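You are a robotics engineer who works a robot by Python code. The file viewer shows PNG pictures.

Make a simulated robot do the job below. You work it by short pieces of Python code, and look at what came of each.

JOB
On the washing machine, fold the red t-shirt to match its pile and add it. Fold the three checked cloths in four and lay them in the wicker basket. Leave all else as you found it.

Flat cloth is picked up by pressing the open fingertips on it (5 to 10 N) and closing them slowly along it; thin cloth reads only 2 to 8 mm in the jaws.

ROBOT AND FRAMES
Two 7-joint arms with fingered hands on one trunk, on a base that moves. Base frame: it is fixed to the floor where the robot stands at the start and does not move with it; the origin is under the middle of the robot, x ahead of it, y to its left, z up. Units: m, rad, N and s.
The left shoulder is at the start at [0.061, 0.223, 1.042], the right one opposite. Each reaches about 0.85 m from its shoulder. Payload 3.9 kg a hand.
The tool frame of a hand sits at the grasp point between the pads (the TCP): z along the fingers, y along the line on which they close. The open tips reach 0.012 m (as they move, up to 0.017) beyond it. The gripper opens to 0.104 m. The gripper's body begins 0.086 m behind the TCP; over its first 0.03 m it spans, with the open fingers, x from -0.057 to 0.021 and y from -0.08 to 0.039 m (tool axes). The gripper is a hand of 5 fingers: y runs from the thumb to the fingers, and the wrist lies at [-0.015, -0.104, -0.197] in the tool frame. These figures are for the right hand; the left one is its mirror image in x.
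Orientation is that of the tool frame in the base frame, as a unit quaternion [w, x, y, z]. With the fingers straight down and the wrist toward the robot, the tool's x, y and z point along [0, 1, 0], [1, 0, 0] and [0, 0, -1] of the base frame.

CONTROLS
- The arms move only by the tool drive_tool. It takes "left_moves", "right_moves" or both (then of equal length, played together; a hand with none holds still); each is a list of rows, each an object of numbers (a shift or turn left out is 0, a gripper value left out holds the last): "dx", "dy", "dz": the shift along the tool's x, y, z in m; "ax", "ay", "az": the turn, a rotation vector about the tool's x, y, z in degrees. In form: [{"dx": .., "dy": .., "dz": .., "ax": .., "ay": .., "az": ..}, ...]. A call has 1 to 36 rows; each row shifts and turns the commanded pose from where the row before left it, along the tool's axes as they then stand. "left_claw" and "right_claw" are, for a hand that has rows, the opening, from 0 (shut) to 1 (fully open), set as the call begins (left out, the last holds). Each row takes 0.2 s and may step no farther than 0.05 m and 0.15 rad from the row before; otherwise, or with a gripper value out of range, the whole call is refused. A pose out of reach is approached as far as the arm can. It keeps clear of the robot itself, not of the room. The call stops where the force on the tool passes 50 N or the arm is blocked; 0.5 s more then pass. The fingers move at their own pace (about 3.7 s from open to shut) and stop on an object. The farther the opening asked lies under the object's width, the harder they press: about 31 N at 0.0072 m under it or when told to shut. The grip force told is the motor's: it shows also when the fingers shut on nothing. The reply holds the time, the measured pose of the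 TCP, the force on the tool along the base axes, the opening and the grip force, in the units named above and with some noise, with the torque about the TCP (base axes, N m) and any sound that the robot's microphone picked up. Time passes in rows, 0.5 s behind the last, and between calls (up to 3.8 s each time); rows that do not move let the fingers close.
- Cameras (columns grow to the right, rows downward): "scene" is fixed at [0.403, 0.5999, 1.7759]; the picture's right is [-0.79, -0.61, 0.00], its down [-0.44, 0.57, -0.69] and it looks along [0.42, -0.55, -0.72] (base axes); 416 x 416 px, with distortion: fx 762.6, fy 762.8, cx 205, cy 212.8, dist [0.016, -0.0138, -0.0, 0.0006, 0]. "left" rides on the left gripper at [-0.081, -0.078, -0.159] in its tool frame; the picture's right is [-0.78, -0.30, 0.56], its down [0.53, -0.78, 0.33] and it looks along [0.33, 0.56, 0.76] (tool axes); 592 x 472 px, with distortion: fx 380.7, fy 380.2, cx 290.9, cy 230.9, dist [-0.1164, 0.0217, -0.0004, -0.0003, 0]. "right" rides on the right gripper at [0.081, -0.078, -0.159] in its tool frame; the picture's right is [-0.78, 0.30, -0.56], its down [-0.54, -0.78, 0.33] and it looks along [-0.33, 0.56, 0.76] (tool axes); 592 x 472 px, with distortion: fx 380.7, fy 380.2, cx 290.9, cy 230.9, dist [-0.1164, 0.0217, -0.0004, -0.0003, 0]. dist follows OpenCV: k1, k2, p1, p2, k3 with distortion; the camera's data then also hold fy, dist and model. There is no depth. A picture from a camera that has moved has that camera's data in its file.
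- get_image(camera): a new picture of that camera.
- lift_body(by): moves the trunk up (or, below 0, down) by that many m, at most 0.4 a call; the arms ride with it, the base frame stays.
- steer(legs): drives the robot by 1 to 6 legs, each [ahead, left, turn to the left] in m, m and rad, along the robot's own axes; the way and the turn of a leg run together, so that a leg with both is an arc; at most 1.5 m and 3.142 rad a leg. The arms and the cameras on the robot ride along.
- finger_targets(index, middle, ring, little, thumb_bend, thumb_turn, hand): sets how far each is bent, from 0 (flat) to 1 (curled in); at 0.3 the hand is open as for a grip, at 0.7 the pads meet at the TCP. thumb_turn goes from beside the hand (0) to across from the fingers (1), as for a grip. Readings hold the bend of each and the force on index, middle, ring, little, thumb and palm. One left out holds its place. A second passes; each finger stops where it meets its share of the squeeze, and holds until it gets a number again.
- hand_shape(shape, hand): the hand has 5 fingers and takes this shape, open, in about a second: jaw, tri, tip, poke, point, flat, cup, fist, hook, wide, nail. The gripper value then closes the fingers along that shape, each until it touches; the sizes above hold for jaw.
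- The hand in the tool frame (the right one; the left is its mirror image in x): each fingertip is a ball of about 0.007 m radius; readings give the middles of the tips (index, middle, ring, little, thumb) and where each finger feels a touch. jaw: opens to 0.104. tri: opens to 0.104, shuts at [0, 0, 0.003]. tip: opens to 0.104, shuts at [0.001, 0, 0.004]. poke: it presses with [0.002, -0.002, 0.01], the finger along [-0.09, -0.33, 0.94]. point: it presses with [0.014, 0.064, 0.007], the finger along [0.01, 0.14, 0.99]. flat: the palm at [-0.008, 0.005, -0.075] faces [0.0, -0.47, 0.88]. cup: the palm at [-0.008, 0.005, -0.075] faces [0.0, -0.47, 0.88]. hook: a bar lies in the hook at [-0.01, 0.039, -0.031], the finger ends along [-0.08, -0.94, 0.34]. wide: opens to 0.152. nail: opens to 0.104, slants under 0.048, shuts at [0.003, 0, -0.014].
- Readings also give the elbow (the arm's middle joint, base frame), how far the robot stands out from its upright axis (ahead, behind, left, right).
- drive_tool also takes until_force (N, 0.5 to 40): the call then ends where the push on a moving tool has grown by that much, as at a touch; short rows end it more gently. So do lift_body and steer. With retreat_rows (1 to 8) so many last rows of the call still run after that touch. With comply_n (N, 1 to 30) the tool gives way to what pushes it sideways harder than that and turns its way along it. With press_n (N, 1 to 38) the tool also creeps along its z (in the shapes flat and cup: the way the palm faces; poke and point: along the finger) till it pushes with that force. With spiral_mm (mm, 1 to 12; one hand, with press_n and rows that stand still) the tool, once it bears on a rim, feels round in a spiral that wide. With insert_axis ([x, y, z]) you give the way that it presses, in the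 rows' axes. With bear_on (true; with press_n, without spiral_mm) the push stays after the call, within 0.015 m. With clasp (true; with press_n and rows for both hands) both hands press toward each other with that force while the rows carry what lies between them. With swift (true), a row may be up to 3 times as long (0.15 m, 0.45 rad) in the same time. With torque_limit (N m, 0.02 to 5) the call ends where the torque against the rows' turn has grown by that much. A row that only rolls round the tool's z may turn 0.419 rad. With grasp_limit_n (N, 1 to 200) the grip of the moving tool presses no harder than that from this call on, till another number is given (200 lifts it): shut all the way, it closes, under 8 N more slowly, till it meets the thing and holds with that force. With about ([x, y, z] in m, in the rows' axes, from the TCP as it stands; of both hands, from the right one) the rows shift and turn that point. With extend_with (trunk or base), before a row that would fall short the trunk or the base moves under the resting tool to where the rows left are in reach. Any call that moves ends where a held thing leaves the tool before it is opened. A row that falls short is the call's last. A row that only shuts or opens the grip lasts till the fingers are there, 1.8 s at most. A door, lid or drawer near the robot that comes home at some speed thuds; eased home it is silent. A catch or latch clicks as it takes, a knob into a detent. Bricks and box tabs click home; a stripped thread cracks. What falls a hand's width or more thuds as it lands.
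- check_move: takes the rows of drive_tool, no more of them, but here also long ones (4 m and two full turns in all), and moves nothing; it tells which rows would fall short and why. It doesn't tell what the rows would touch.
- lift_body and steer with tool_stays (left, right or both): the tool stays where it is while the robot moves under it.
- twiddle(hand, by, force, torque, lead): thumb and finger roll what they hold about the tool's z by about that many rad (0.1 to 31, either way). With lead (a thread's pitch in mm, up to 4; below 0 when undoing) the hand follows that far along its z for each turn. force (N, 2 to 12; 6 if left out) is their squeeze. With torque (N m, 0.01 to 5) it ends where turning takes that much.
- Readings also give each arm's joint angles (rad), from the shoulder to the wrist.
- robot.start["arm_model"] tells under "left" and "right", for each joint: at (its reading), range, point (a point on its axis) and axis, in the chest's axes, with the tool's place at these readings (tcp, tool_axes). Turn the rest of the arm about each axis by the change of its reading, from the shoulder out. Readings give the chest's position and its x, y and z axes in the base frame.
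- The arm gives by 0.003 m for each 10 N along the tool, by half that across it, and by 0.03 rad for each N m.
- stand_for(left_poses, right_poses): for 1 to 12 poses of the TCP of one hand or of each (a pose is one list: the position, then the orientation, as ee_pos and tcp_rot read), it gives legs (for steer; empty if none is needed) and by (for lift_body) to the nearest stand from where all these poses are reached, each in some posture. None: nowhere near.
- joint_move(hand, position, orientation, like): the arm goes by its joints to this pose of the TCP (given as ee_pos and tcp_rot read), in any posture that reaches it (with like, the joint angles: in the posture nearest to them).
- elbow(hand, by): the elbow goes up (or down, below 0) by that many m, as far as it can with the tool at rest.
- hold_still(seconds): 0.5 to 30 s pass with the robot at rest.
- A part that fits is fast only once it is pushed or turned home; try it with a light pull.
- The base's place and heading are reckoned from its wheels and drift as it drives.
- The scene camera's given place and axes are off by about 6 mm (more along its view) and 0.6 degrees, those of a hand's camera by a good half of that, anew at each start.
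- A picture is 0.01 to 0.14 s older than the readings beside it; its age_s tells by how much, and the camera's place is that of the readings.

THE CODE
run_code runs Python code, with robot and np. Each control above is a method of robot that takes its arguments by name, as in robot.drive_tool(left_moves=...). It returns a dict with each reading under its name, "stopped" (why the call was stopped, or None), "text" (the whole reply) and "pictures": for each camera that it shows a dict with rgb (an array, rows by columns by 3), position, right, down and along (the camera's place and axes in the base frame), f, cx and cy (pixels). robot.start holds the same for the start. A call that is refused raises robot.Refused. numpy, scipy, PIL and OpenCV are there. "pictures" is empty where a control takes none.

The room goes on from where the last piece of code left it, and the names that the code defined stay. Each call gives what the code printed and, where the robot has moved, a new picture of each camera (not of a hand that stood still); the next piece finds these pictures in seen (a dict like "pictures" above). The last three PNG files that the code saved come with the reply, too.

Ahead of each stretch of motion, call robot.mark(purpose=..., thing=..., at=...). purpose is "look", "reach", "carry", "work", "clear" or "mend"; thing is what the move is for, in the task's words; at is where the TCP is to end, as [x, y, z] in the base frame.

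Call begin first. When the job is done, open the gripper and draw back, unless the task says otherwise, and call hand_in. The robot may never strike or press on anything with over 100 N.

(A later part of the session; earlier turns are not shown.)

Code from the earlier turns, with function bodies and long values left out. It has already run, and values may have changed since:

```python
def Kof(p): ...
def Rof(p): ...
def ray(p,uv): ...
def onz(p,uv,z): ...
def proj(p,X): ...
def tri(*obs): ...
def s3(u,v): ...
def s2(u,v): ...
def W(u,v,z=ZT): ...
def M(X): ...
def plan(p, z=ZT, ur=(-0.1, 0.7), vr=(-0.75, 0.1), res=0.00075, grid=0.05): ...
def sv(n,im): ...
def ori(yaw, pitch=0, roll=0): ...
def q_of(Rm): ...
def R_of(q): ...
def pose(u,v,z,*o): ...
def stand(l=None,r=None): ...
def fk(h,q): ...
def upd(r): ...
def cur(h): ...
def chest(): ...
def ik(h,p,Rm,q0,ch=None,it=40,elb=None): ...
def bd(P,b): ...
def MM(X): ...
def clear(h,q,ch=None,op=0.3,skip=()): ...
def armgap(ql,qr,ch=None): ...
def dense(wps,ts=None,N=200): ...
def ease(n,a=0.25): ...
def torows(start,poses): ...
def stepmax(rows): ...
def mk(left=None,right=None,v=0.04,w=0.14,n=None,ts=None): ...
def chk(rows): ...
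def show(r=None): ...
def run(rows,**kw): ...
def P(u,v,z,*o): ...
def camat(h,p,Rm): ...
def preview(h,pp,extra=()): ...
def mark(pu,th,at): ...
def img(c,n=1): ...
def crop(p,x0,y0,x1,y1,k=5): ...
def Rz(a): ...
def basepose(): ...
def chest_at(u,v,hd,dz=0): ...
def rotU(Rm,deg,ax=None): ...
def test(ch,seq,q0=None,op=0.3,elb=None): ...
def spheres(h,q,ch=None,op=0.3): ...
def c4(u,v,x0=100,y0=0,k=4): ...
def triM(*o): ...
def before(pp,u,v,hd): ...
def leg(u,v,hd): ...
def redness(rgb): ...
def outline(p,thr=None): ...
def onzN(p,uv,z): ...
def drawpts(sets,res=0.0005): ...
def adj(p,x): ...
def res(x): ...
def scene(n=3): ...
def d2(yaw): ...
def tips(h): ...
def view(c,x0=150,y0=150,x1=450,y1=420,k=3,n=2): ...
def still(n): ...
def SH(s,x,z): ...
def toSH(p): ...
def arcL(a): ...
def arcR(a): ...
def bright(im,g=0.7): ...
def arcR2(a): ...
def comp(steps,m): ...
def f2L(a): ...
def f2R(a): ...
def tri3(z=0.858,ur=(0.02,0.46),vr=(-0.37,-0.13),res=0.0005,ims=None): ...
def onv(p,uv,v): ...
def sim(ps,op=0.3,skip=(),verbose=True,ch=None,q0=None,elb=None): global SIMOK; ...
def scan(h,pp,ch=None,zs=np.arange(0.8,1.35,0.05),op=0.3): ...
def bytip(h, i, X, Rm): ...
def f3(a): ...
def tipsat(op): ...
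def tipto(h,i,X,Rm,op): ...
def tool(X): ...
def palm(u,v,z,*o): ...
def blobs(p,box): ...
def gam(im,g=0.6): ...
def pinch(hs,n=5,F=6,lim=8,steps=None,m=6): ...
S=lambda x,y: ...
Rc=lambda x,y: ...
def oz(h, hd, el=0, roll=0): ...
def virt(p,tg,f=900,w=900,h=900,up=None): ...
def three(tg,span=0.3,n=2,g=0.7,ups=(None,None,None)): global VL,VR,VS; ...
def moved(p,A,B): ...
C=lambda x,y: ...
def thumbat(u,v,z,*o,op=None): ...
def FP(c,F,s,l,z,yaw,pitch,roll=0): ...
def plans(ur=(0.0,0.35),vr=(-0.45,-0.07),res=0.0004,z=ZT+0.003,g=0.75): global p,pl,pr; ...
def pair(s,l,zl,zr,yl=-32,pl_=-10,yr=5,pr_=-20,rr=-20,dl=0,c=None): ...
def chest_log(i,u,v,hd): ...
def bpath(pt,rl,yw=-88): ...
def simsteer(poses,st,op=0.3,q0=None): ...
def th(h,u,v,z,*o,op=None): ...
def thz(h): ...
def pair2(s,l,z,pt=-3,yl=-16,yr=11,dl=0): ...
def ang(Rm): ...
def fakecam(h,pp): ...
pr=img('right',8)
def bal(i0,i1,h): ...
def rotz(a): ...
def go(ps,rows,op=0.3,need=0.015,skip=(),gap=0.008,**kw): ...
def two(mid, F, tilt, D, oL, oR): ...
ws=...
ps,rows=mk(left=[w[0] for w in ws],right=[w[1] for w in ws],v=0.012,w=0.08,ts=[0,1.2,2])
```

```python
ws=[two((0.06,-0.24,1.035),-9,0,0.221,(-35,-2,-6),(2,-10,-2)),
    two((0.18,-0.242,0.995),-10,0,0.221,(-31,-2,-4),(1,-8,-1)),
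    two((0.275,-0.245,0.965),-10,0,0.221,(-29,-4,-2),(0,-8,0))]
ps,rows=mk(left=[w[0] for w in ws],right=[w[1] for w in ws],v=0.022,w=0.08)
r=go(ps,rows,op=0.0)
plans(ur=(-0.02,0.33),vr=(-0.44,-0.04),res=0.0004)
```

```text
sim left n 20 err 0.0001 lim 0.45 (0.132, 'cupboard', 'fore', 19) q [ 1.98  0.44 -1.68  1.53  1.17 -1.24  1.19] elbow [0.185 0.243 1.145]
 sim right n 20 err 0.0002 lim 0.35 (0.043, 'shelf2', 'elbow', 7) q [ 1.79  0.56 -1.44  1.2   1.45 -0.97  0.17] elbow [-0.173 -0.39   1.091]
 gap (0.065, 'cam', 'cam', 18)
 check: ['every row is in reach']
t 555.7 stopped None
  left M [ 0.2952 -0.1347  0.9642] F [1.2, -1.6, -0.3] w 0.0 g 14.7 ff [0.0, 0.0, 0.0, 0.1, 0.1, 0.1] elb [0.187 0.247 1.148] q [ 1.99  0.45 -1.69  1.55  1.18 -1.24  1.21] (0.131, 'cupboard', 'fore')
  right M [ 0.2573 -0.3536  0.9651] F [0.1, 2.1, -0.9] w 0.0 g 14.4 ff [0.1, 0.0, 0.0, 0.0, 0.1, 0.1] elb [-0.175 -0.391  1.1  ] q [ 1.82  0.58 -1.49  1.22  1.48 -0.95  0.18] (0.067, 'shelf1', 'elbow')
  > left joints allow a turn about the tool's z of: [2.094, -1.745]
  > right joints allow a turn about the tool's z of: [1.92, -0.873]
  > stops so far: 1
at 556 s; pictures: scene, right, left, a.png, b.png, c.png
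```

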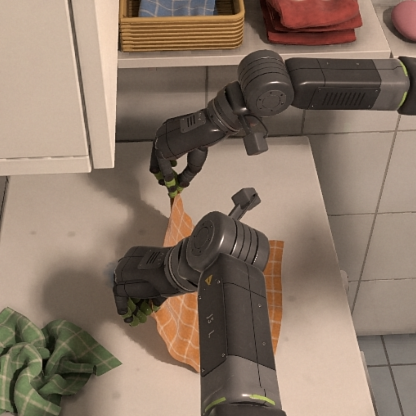

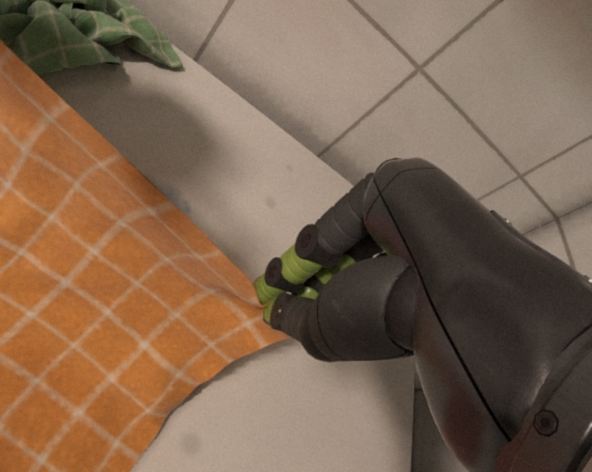

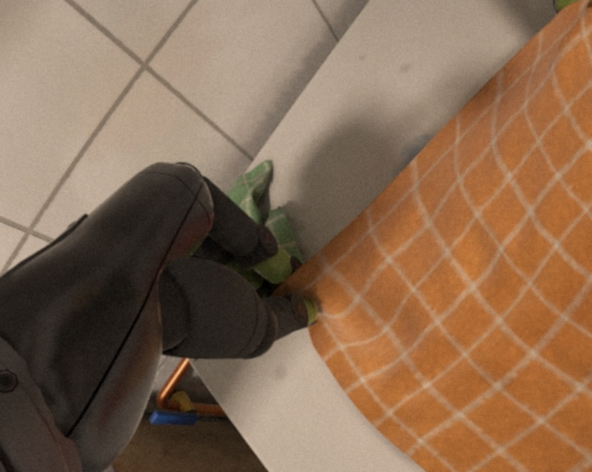

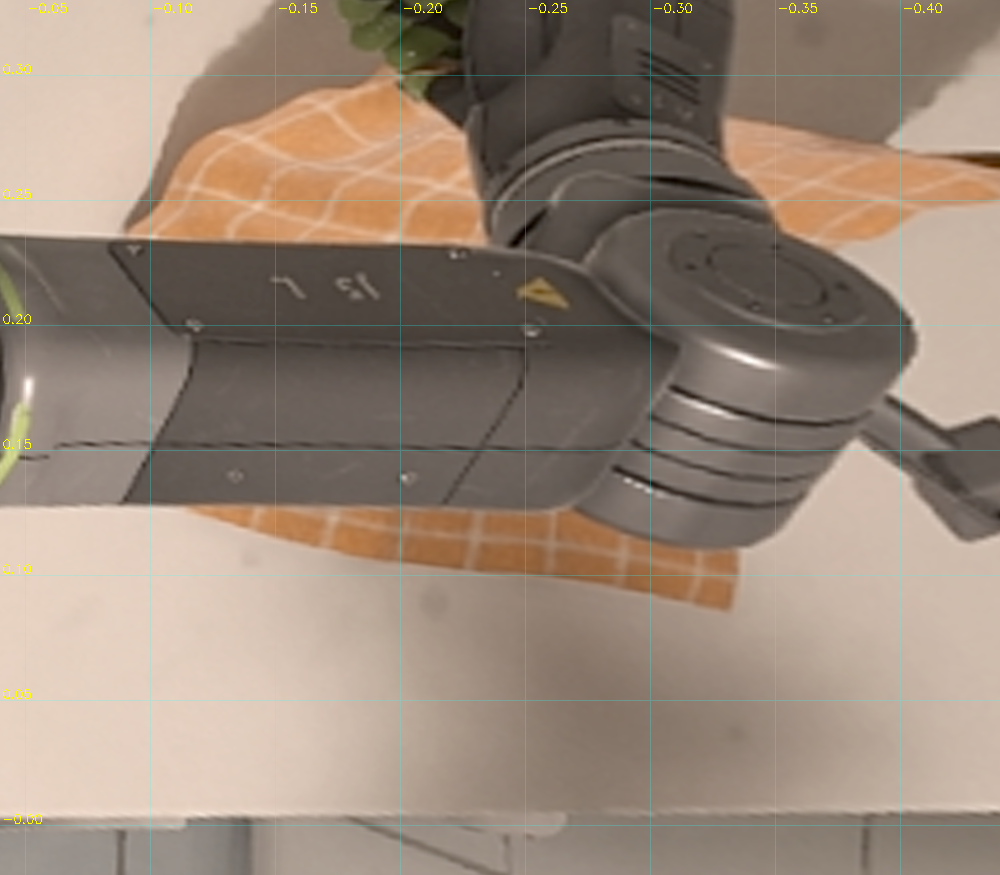

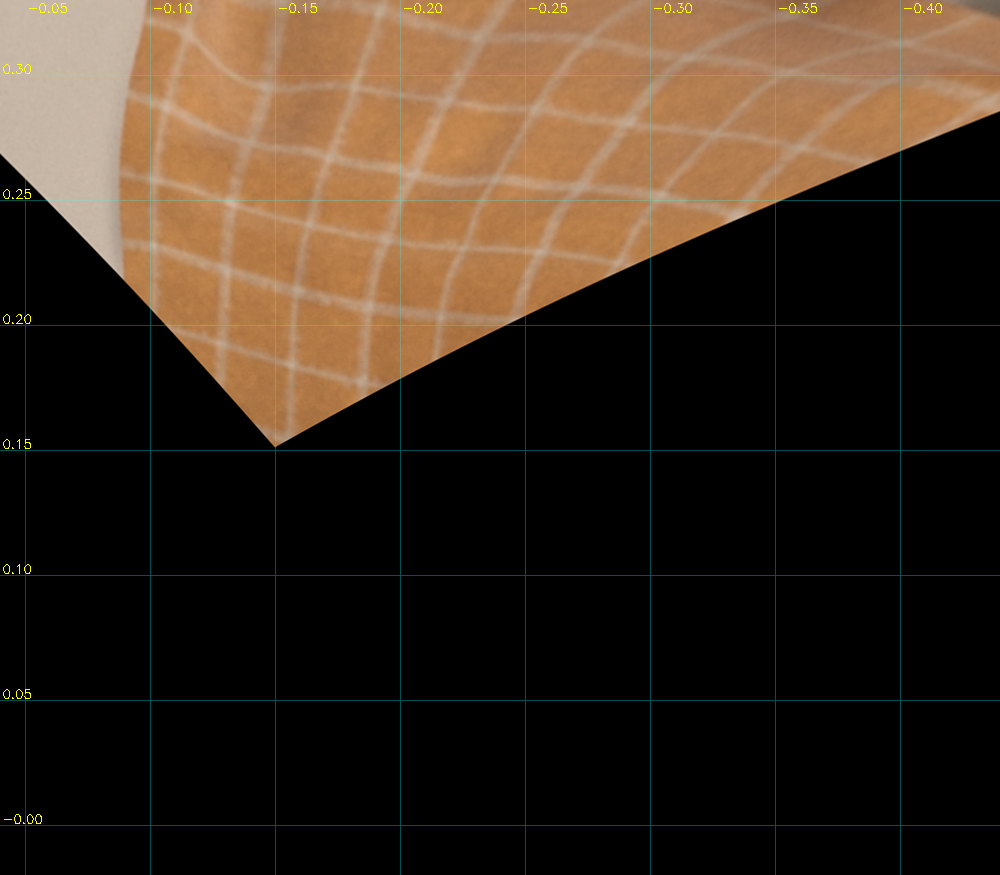

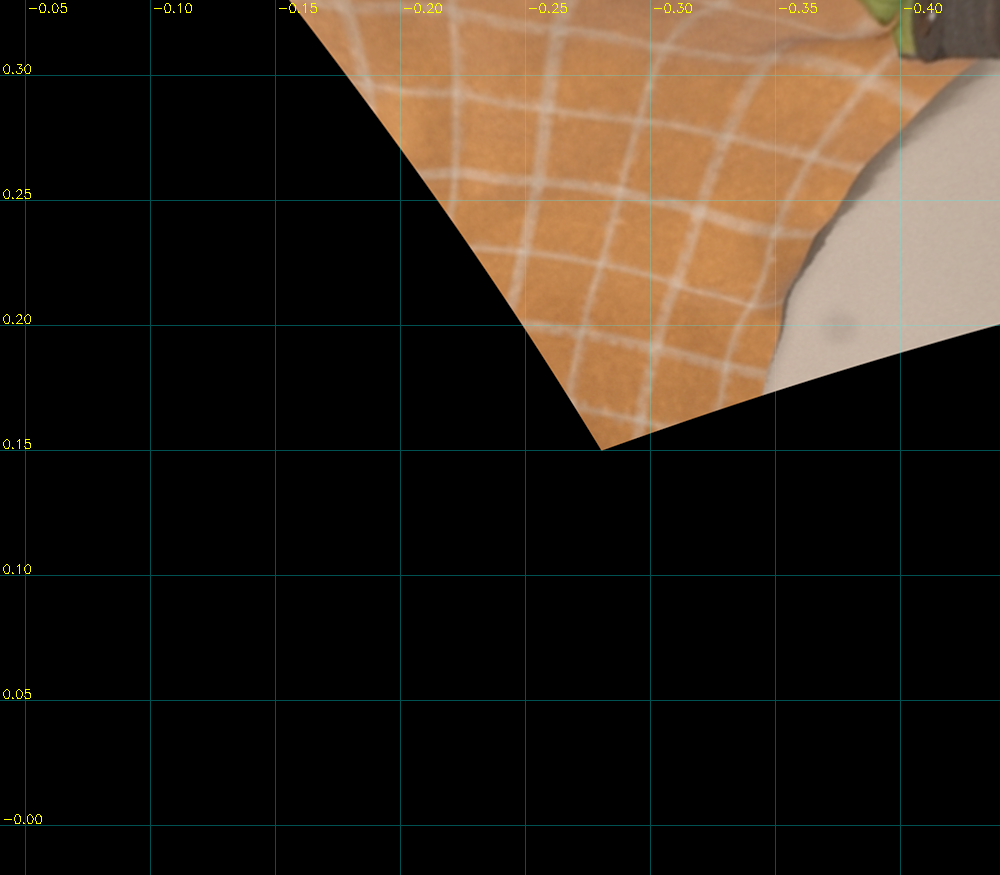

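```python
ws=[two((0.225,-0.235,0.958),-11.5,0,0.221,(-30,-10,-2),(-1,-14,0)),
    two((0.172,-0.224,0.93),-13.5,0,0.221,(-31,-16,-2),(-3,-22,0)),
    two((0.143,-0.217,0.897),-15,0,0.221,(-32,-20,-2),(-4,-28,0))]
ps,rows=mk(left=[w[0] for w in ws],right=[w[1] for w in ws],v=0.016,w=0.06)
r=go(ps,rows,op=0.0)
plans(ur=(-0.02,0.33),vr=(-0.44,-0.04),res=0.0004)
```

```text
sim left n 14 err 0.0001 lim 0.34 (0.074, 'machine', 'thumbbase', 13) q [ 1.9   0.47 -1.84  2.17  0.6  -1.45  1.82] elbow [0.194 0.249 1.118]
 sim right n 14 err 0.0001 lim 0.41 (0.042, 'shelf2', 'elbow', 9) q [ 1.51  1.14 -1.48  2.1   0.59 -0.64  0.99] elbow [-0.351 -0.44   1.037]
 gap (0.067, 'cam', 'cam', 0)
 check: ['every row is in reach']
t 559.0 stopped None
  left M [ 0.1712 -0.1102  0.8967] F [1.4, -2.0, -0.3] w 0.0 g 13.8 ff [0.1, 0.0, 0.0, 0.0, 0.1, 0.0] elb [0.193 0.249 1.118] q [ 1.9   0.46 -1.83  2.17  0.6  -1.47  1.83] (0.075, 'machine', 'thumbbase')
  right M [ 0.1141 -0.3243  0.898 ] F [0.2, 2.6, -0.5] w 0.0 g 13.9 ff [0.0, 0.1, 0.0, 0.1, 0.0, 0.0] elb [-0.353 -0.439  1.039] q [ 1.52  1.14 -1.48  2.1   0.59 -0.64  0.99] (0.043, 'shelf2', 'elbow')
  > left joints allow a turn about the tool's z of: [1.222, -1.396]
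  > right joints allow a turn about the tool's z of: [2.269, -0.349]
  > stops so far: 1
at 559 s; pictures: scene, right, left, a.png, b.png, c.png
```

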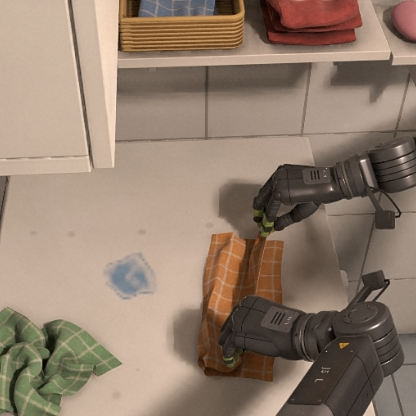

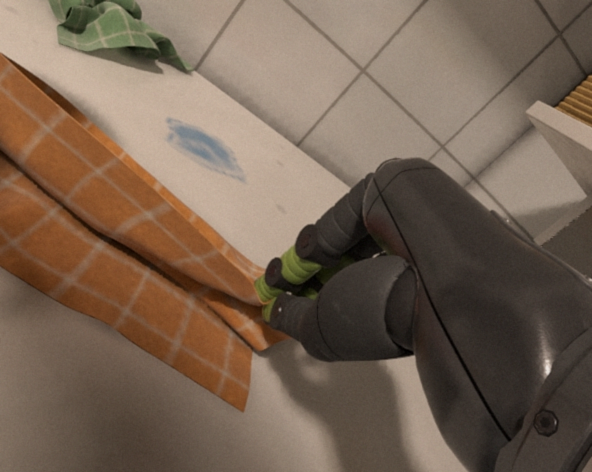

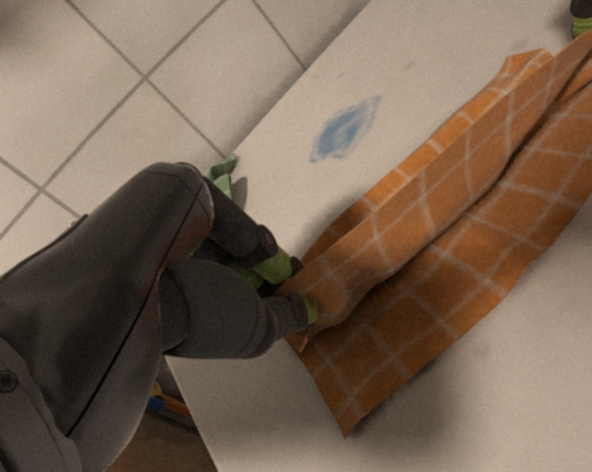

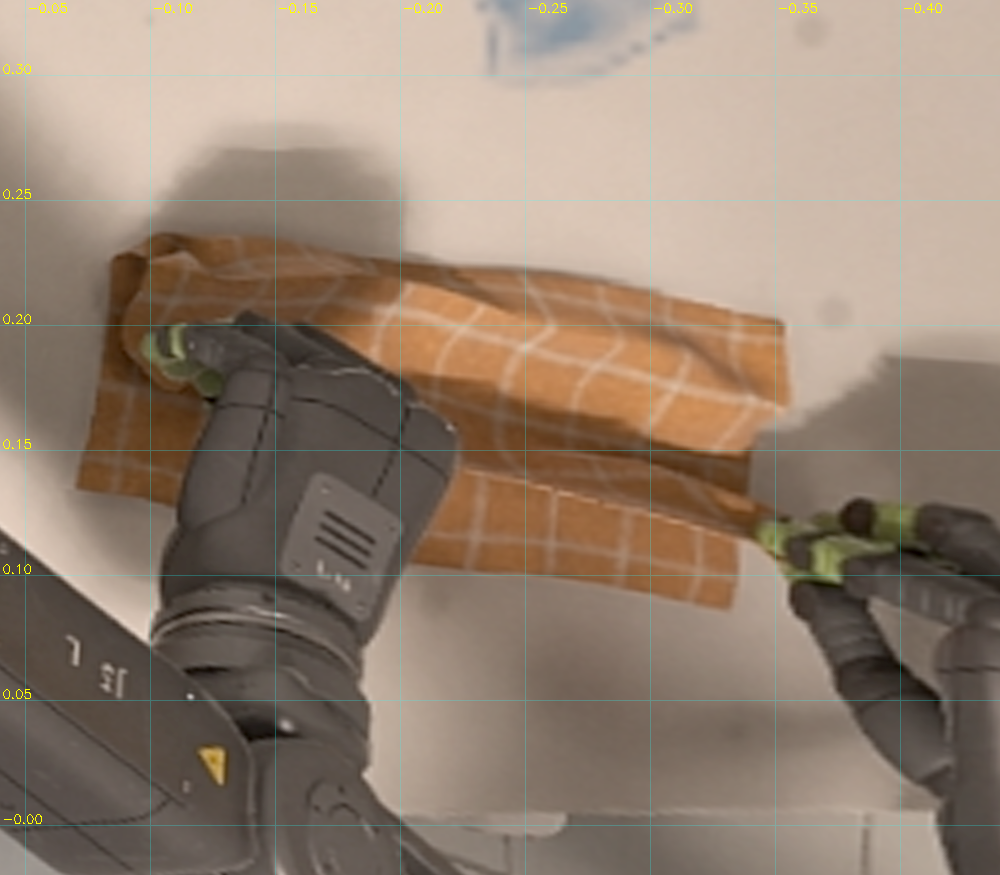

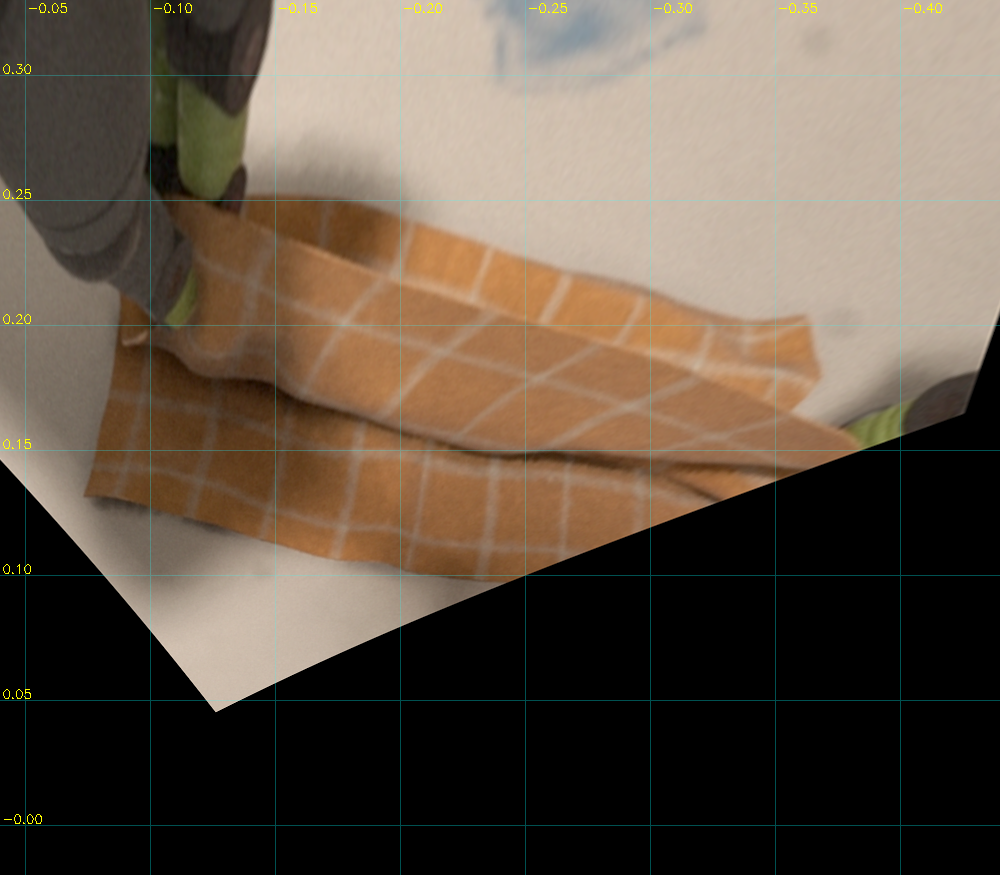

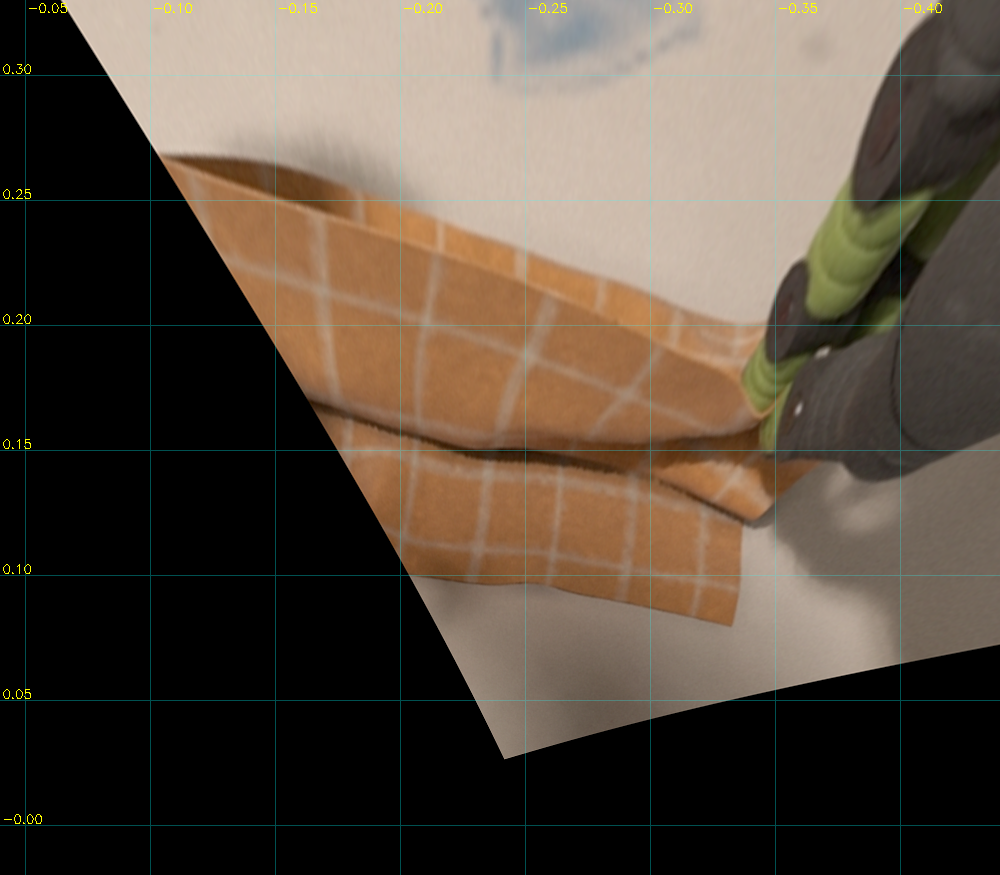

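```python
L=[P(0.156,-0.102,0.884,-31,-23,-1),P(0.146,-0.097,0.8755,-30,-25,0)]
R=[P(0.100,-0.317,0.885,-5,-30,0),P(0.090,-0.312,0.876,-5,-31,0)]
ps,rows=mk(left=L,right=R,v=0.008,w=0.06)
r=go(ps,rows,op=0.0)
plans(ur=(0.02,0.30),vr=(-0.40,-0.04),res=0.0004)
```

```text
sim left n 6 err 0.0001 lim 0.26 (0.047, 'machine', 'thumbbase', 5) q [ 1.84  0.39 -1.91  2.25  0.45 -1.66  1.96] elbow [0.191 0.222 1.101]
 sim right n 6 err 0.0001 lim 0.32 (0.041, 'machine', 'thumbbase', 5) q [ 1.36  1.2  -1.44  2.2   0.31 -0.64  1.17] elbow [-0.375 -0.437  1.022]
 gap (0.076, 'cam', 'cam', 5)
 check: ['every row is in reach']
t 560.6 stopped None
  left M [ 0.146  -0.0972  0.8748] F [1.1, -2.2, -0.2] w 0.0 g 13.7 ff [0.0, 0.1, 0.0, 0.0, 0.0, 0.0] elb [0.192 0.225 1.097] q [ 1.83  0.4  -1.9   2.26  0.44 -1.66  1.95] (0.047, 'machine', 'thumbbase')
  right M [ 0.0897 -0.312   0.8747] F [0.1, 2.3, -0.9] w 0.0 g 14.0 ff [0.1, 0.0, 0.1, 0.0, 0.0, 0.0] elb [-0.376 -0.436  1.022] q [ 1.35  1.2  -1.43  2.2   0.33 -0.64  1.17] (0.041, 'machine', 'thumbbase')
  > left joints allow a turn about the tool's z of: [1.571, -1.047]
  > right joints allow a turn about the tool's z of: [2.094, -0.349]
  > stops so far: 1
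at 561 s; pictures: scene, right, left, a.png, b.png, c.png
```

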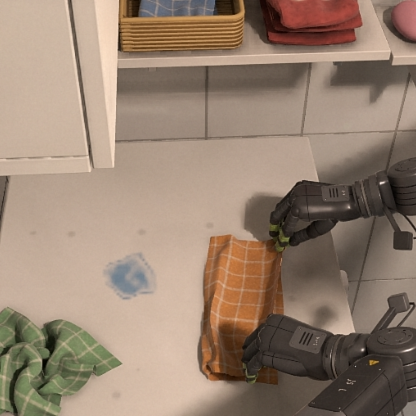

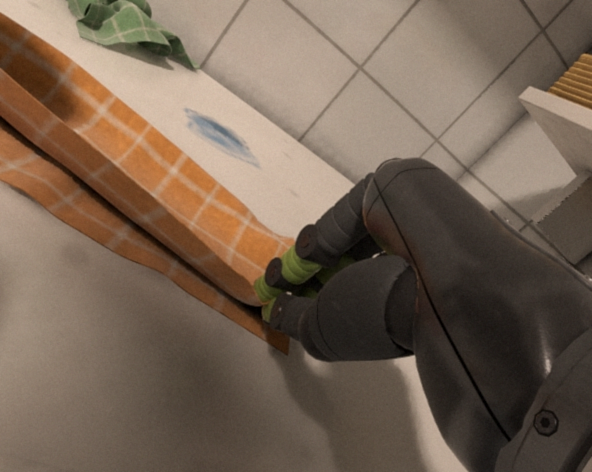

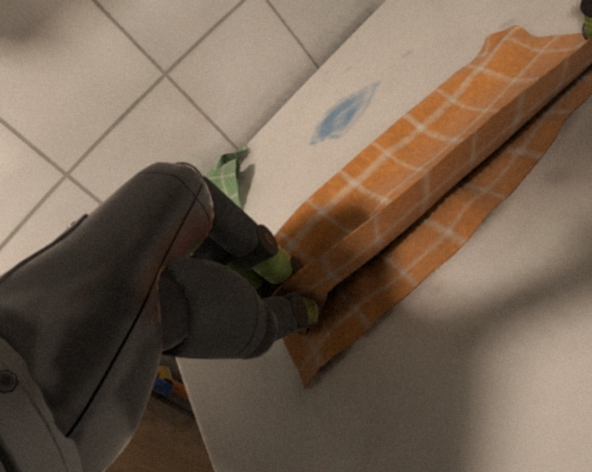

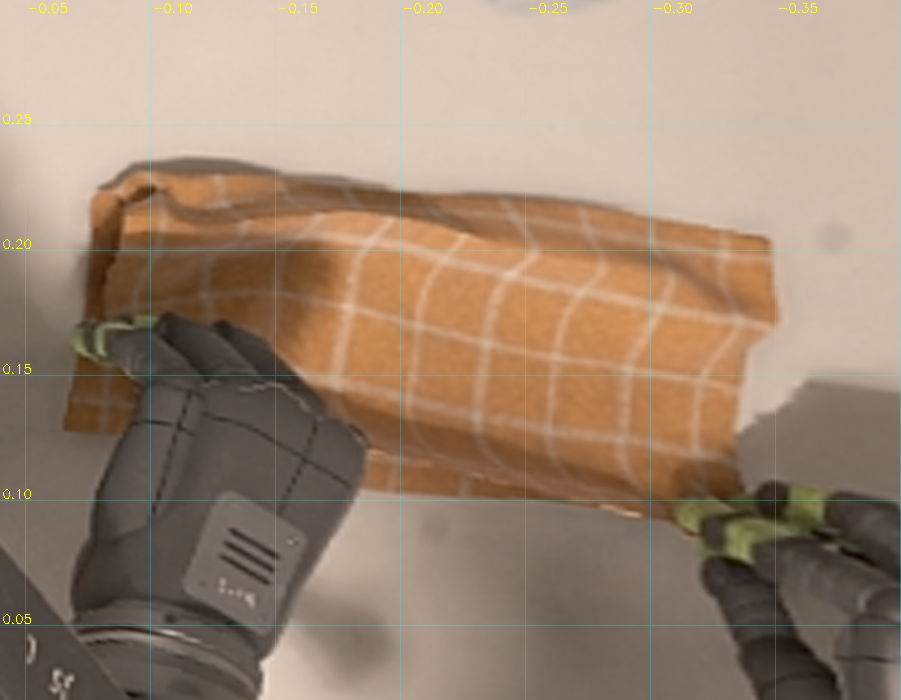

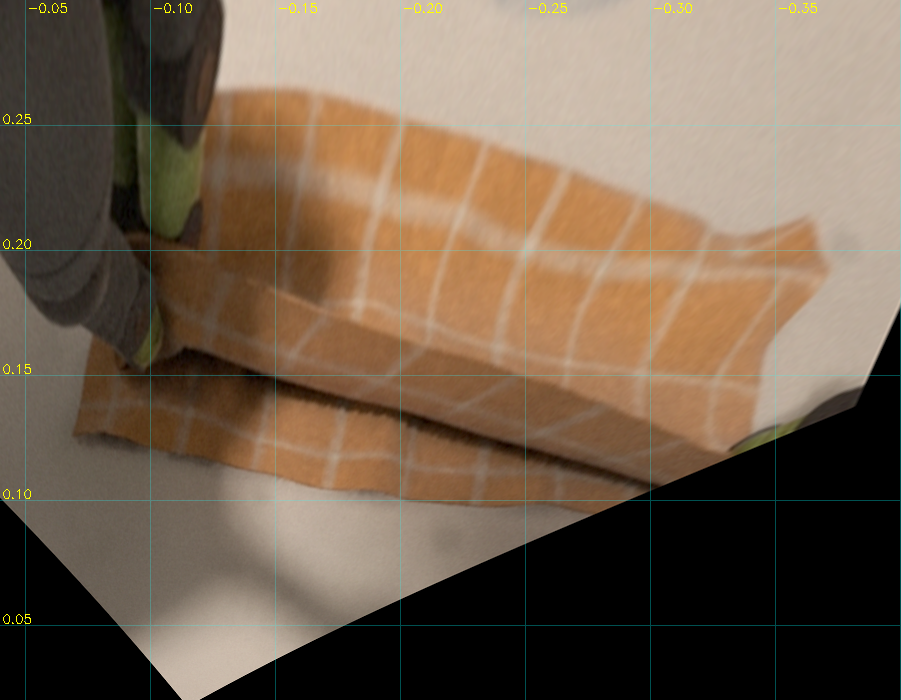

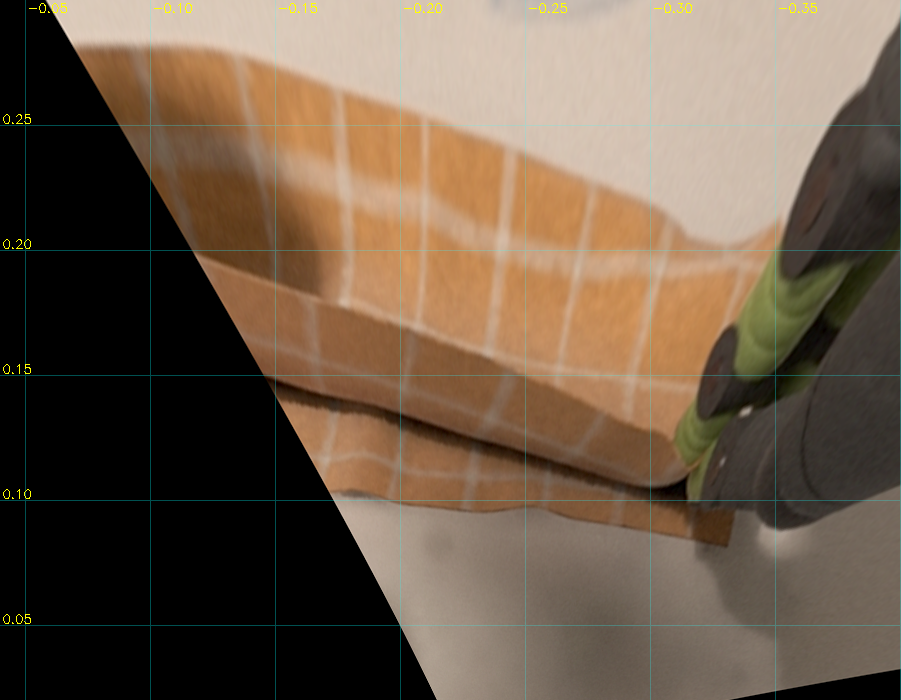

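```python
mark('clear','orange checked cloth',W(0.112,-0.088,0.885))
L=[P(0.145,-0.0965,0.876,-30,-25,0),P(0.128,-0.091,0.8765,-31,-21,0),P(0.110,-0.087,0.889,-34,-16,0)]
R=[P(0.089,-0.312,0.877,-5,-31,0),P(0.072,-0.311,0.8775,-5,-31,0),P(0.052,-0.313,0.890,-5,-31,0)]
ps,rows=mk(left=L,right=R,n=11,ts=[0,0.33,0.68,1])
r=go(ps,rows,op=0.2,left_claw=0.2,right_claw=0.2)
plans(ur=(0.02,0.30),vr=(-0.40,-0.04),res=0.0004)
```

```text
sim left n 11 err 0.0002 lim 0.21 (0.047, 'machine', 'thumbbase', 0) q [ 1.87  0.41 -1.78  2.31  0.68 -1.61  1.87] elbow [0.19  0.231 1.112]
 sim right n 11 err 0.0002 lim 0.21 (0.04, 'machine', 'thumbbase', 0) q [ 1.36  1.33 -1.43  2.31  0.35 -0.62  1.16] elbow [-0.416 -0.433  1.036]
 gap (0.076, 'cam', 'cam', 1)
 check: ['every row is in reach']
t 563.9 stopped None
  left M [ 0.1108 -0.0863  0.8895] F [0.3, -0.2, -0.3] w 0.0218 g 0.1 ff [0.0, 0.1, 0.0, 0.0, 0.1, 0.0] elb [0.192 0.232 1.113] q [ 1.87  0.42 -1.78  2.32  0.68 -1.62  1.87] (0.071, 'machine', 'thumbbase')
  right M [ 0.052  -0.3134  0.8899] F [1.4, 1.0, -1.0] w 0.0221 g 0.1 ff [0.0, 0.0, 0.0, 0.0, 0.0, 0.0] elb [-0.416 -0.431  1.036] q [ 1.35  1.33 -1.41  2.31  0.34 -0.62  1.16] (0.051, 'shelf2', 'elbow')
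  > left joints allow a turn about the tool's z of: [1.222, -1.222]
  > right joints allow a turn about the tool's z of: [2.094, -0.349]
  > stops so far: 1
at 564 s; pictures: scene, right, left, a.png, b.png, c.png
```

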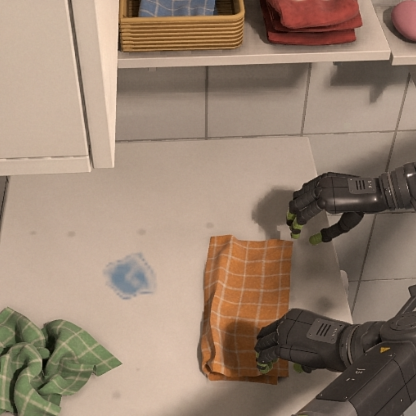

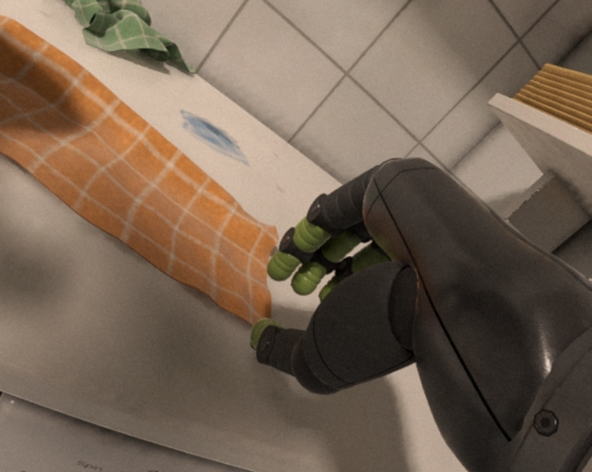

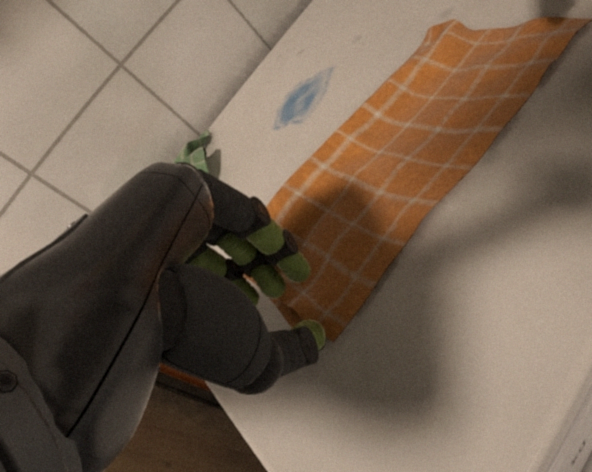

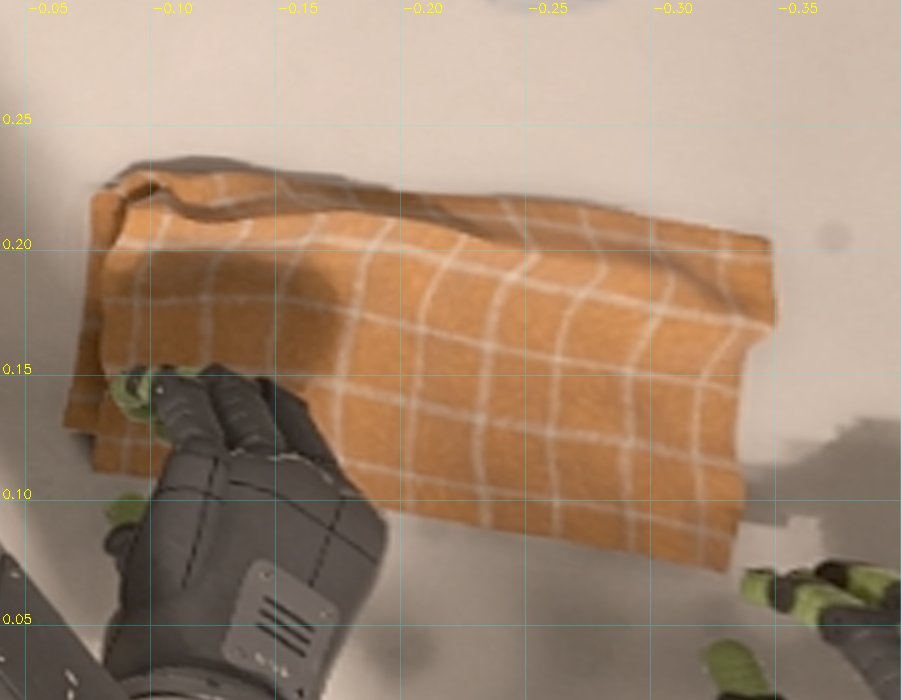

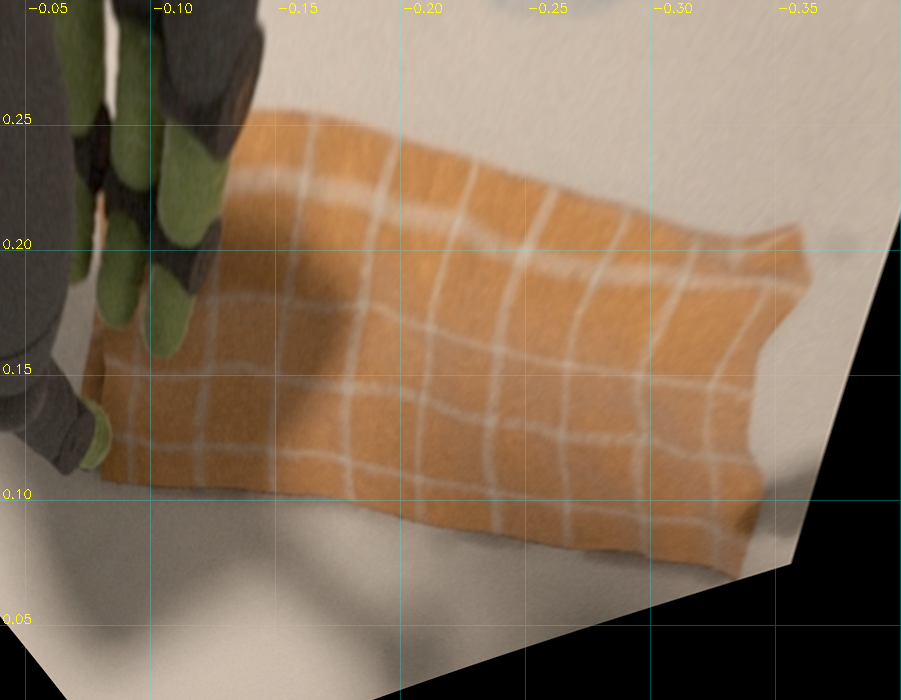

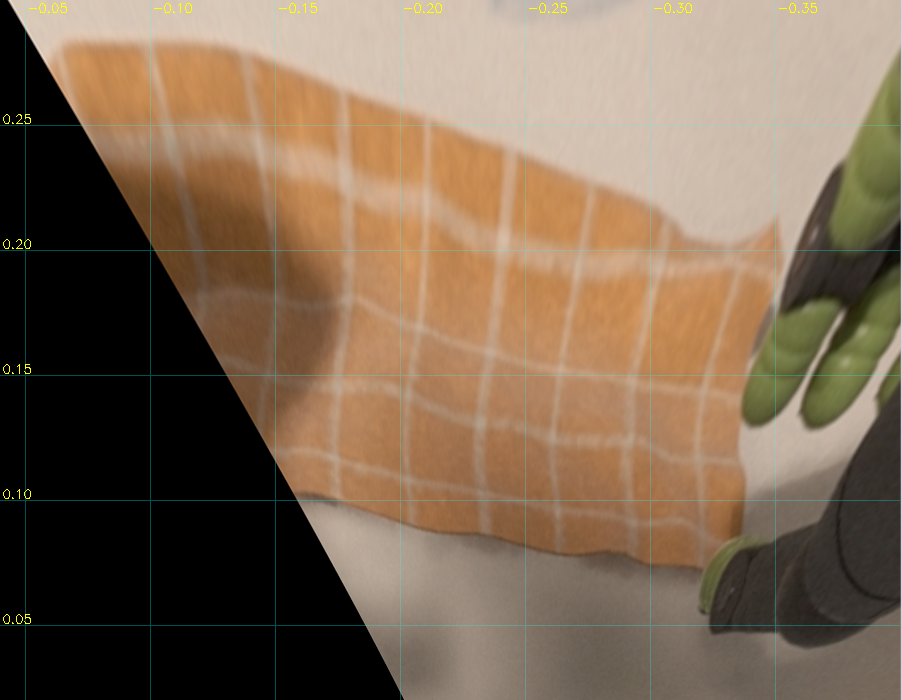

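```python
print(np.round(tipsat(0.62),4),np.round(tipsat(0.46),4))
mark('reach','orange checked cloth',W(0.158,-0.207,0.863))
L=[P(0.12,-0.115,0.918,-55,-9),P(0.148,-0.185,0.912,-88,-2),P(0.157,-0.205,0.888,-96,-0.5),P(0.158,-0.2065,0.872,-97,0)]
R=[P(0.03,-0.32,0.91,0,-29),P(0.012,-0.325,0.915,4,-28),P(0.008,-0.326,0.915,5,-27),P(0.008,-0.326,0.915,5,-27)]
ps,rows=mk(left=L,right=R,v=0.022,w=0.1,ts=[0,1,2.1,2.7,3.1])
r=go(ps,rows,op=0.62,left_claw=0.62)
plans(ur=(0.02,0.30),vr=(-0.40,-0.04),res=0.0004);print(tips('left'))
v=virt(pr,W(0.13,-0.207,0.865),1100,1100,800);sv('a.png',bright(v['rgb'],0.7))
```

```text
[[ 0.006   0.0392  0.004 ]
 [-0.011   0.0392  0.0045]
 [-0.028   0.0392  0.    ]
 [-0.043   0.0412 -0.012 ]
 [ 0.     -0.0402  0.003 ]] [[ 0.006   0.0309  0.004 ]
 [-0.011   0.0309  0.0045]
 [-0.028   0.0309  0.    ]
 [-0.043   0.0329 -0.012 ]
 [ 0.     -0.0319  0.003 ]]
 sim left n 24 err 0.0002 lim 0.20 (0.066, 'machine', 'thumbbase', 23) q [ 1.79  0.32 -1.67  1.46  1.69 -0.85 -0.07] elbow [0.186 0.198 1.089]
 sim right n 24 err 0.0002 lim 0.21 (0.051, 'shelf2', 'elbow', 0) q [ 1.54  1.51 -1.48  2.28  1.11 -0.43  0.45] elbow [-0.469 -0.418  1.062]
 gap (0.1, 'cam', 'cam', 0)
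 check: ['every row is in reach']
t 569.0 stopped None
  left M [ 0.159  -0.206   0.8711] F [0.2, -0.1, 0.3] w 0.0626 g 0.0 ff [0.0, 0.1, 0.1, 0.0, 0.1, 0.1] elb [0.187 0.201 1.087] q [ 1.77  0.32 -1.66  1.47  1.67 -0.86 -0.07] (0.066, 'machine', 'thumbbase')
  right M [ 0.0089 -0.3257  0.915 ] F [1.1, 1.1, -0.9] w 0.0221 g 0.0 ff [0.0, 0.0, 0.0, 0.0, 0.0, 0.1] elb [-0.469 -0.416  1.064] q [ 1.51  1.51 -1.46  2.28  1.08 -0.43  0.47] (0.065, 'shelf2', 'elbow')
  > left joints allow a turn about the tool's z of: [1.396, -2.793]
  > right joints allow a turn about the tool's z of: [0.0, 0.0]
  > stops so far: 1
[[ 0.1477 -0.2438  0.8674]
 [ 0.1651 -0.247   0.8676]
 [ 0.1824 -0.2485  0.8701]
 [ 0.1962 -0.2523  0.8832]
 [ 0.1641 -0.1667  0.8679]]
at 569 s; pictures: scene, right, left, b.png, c.png, a.png
```

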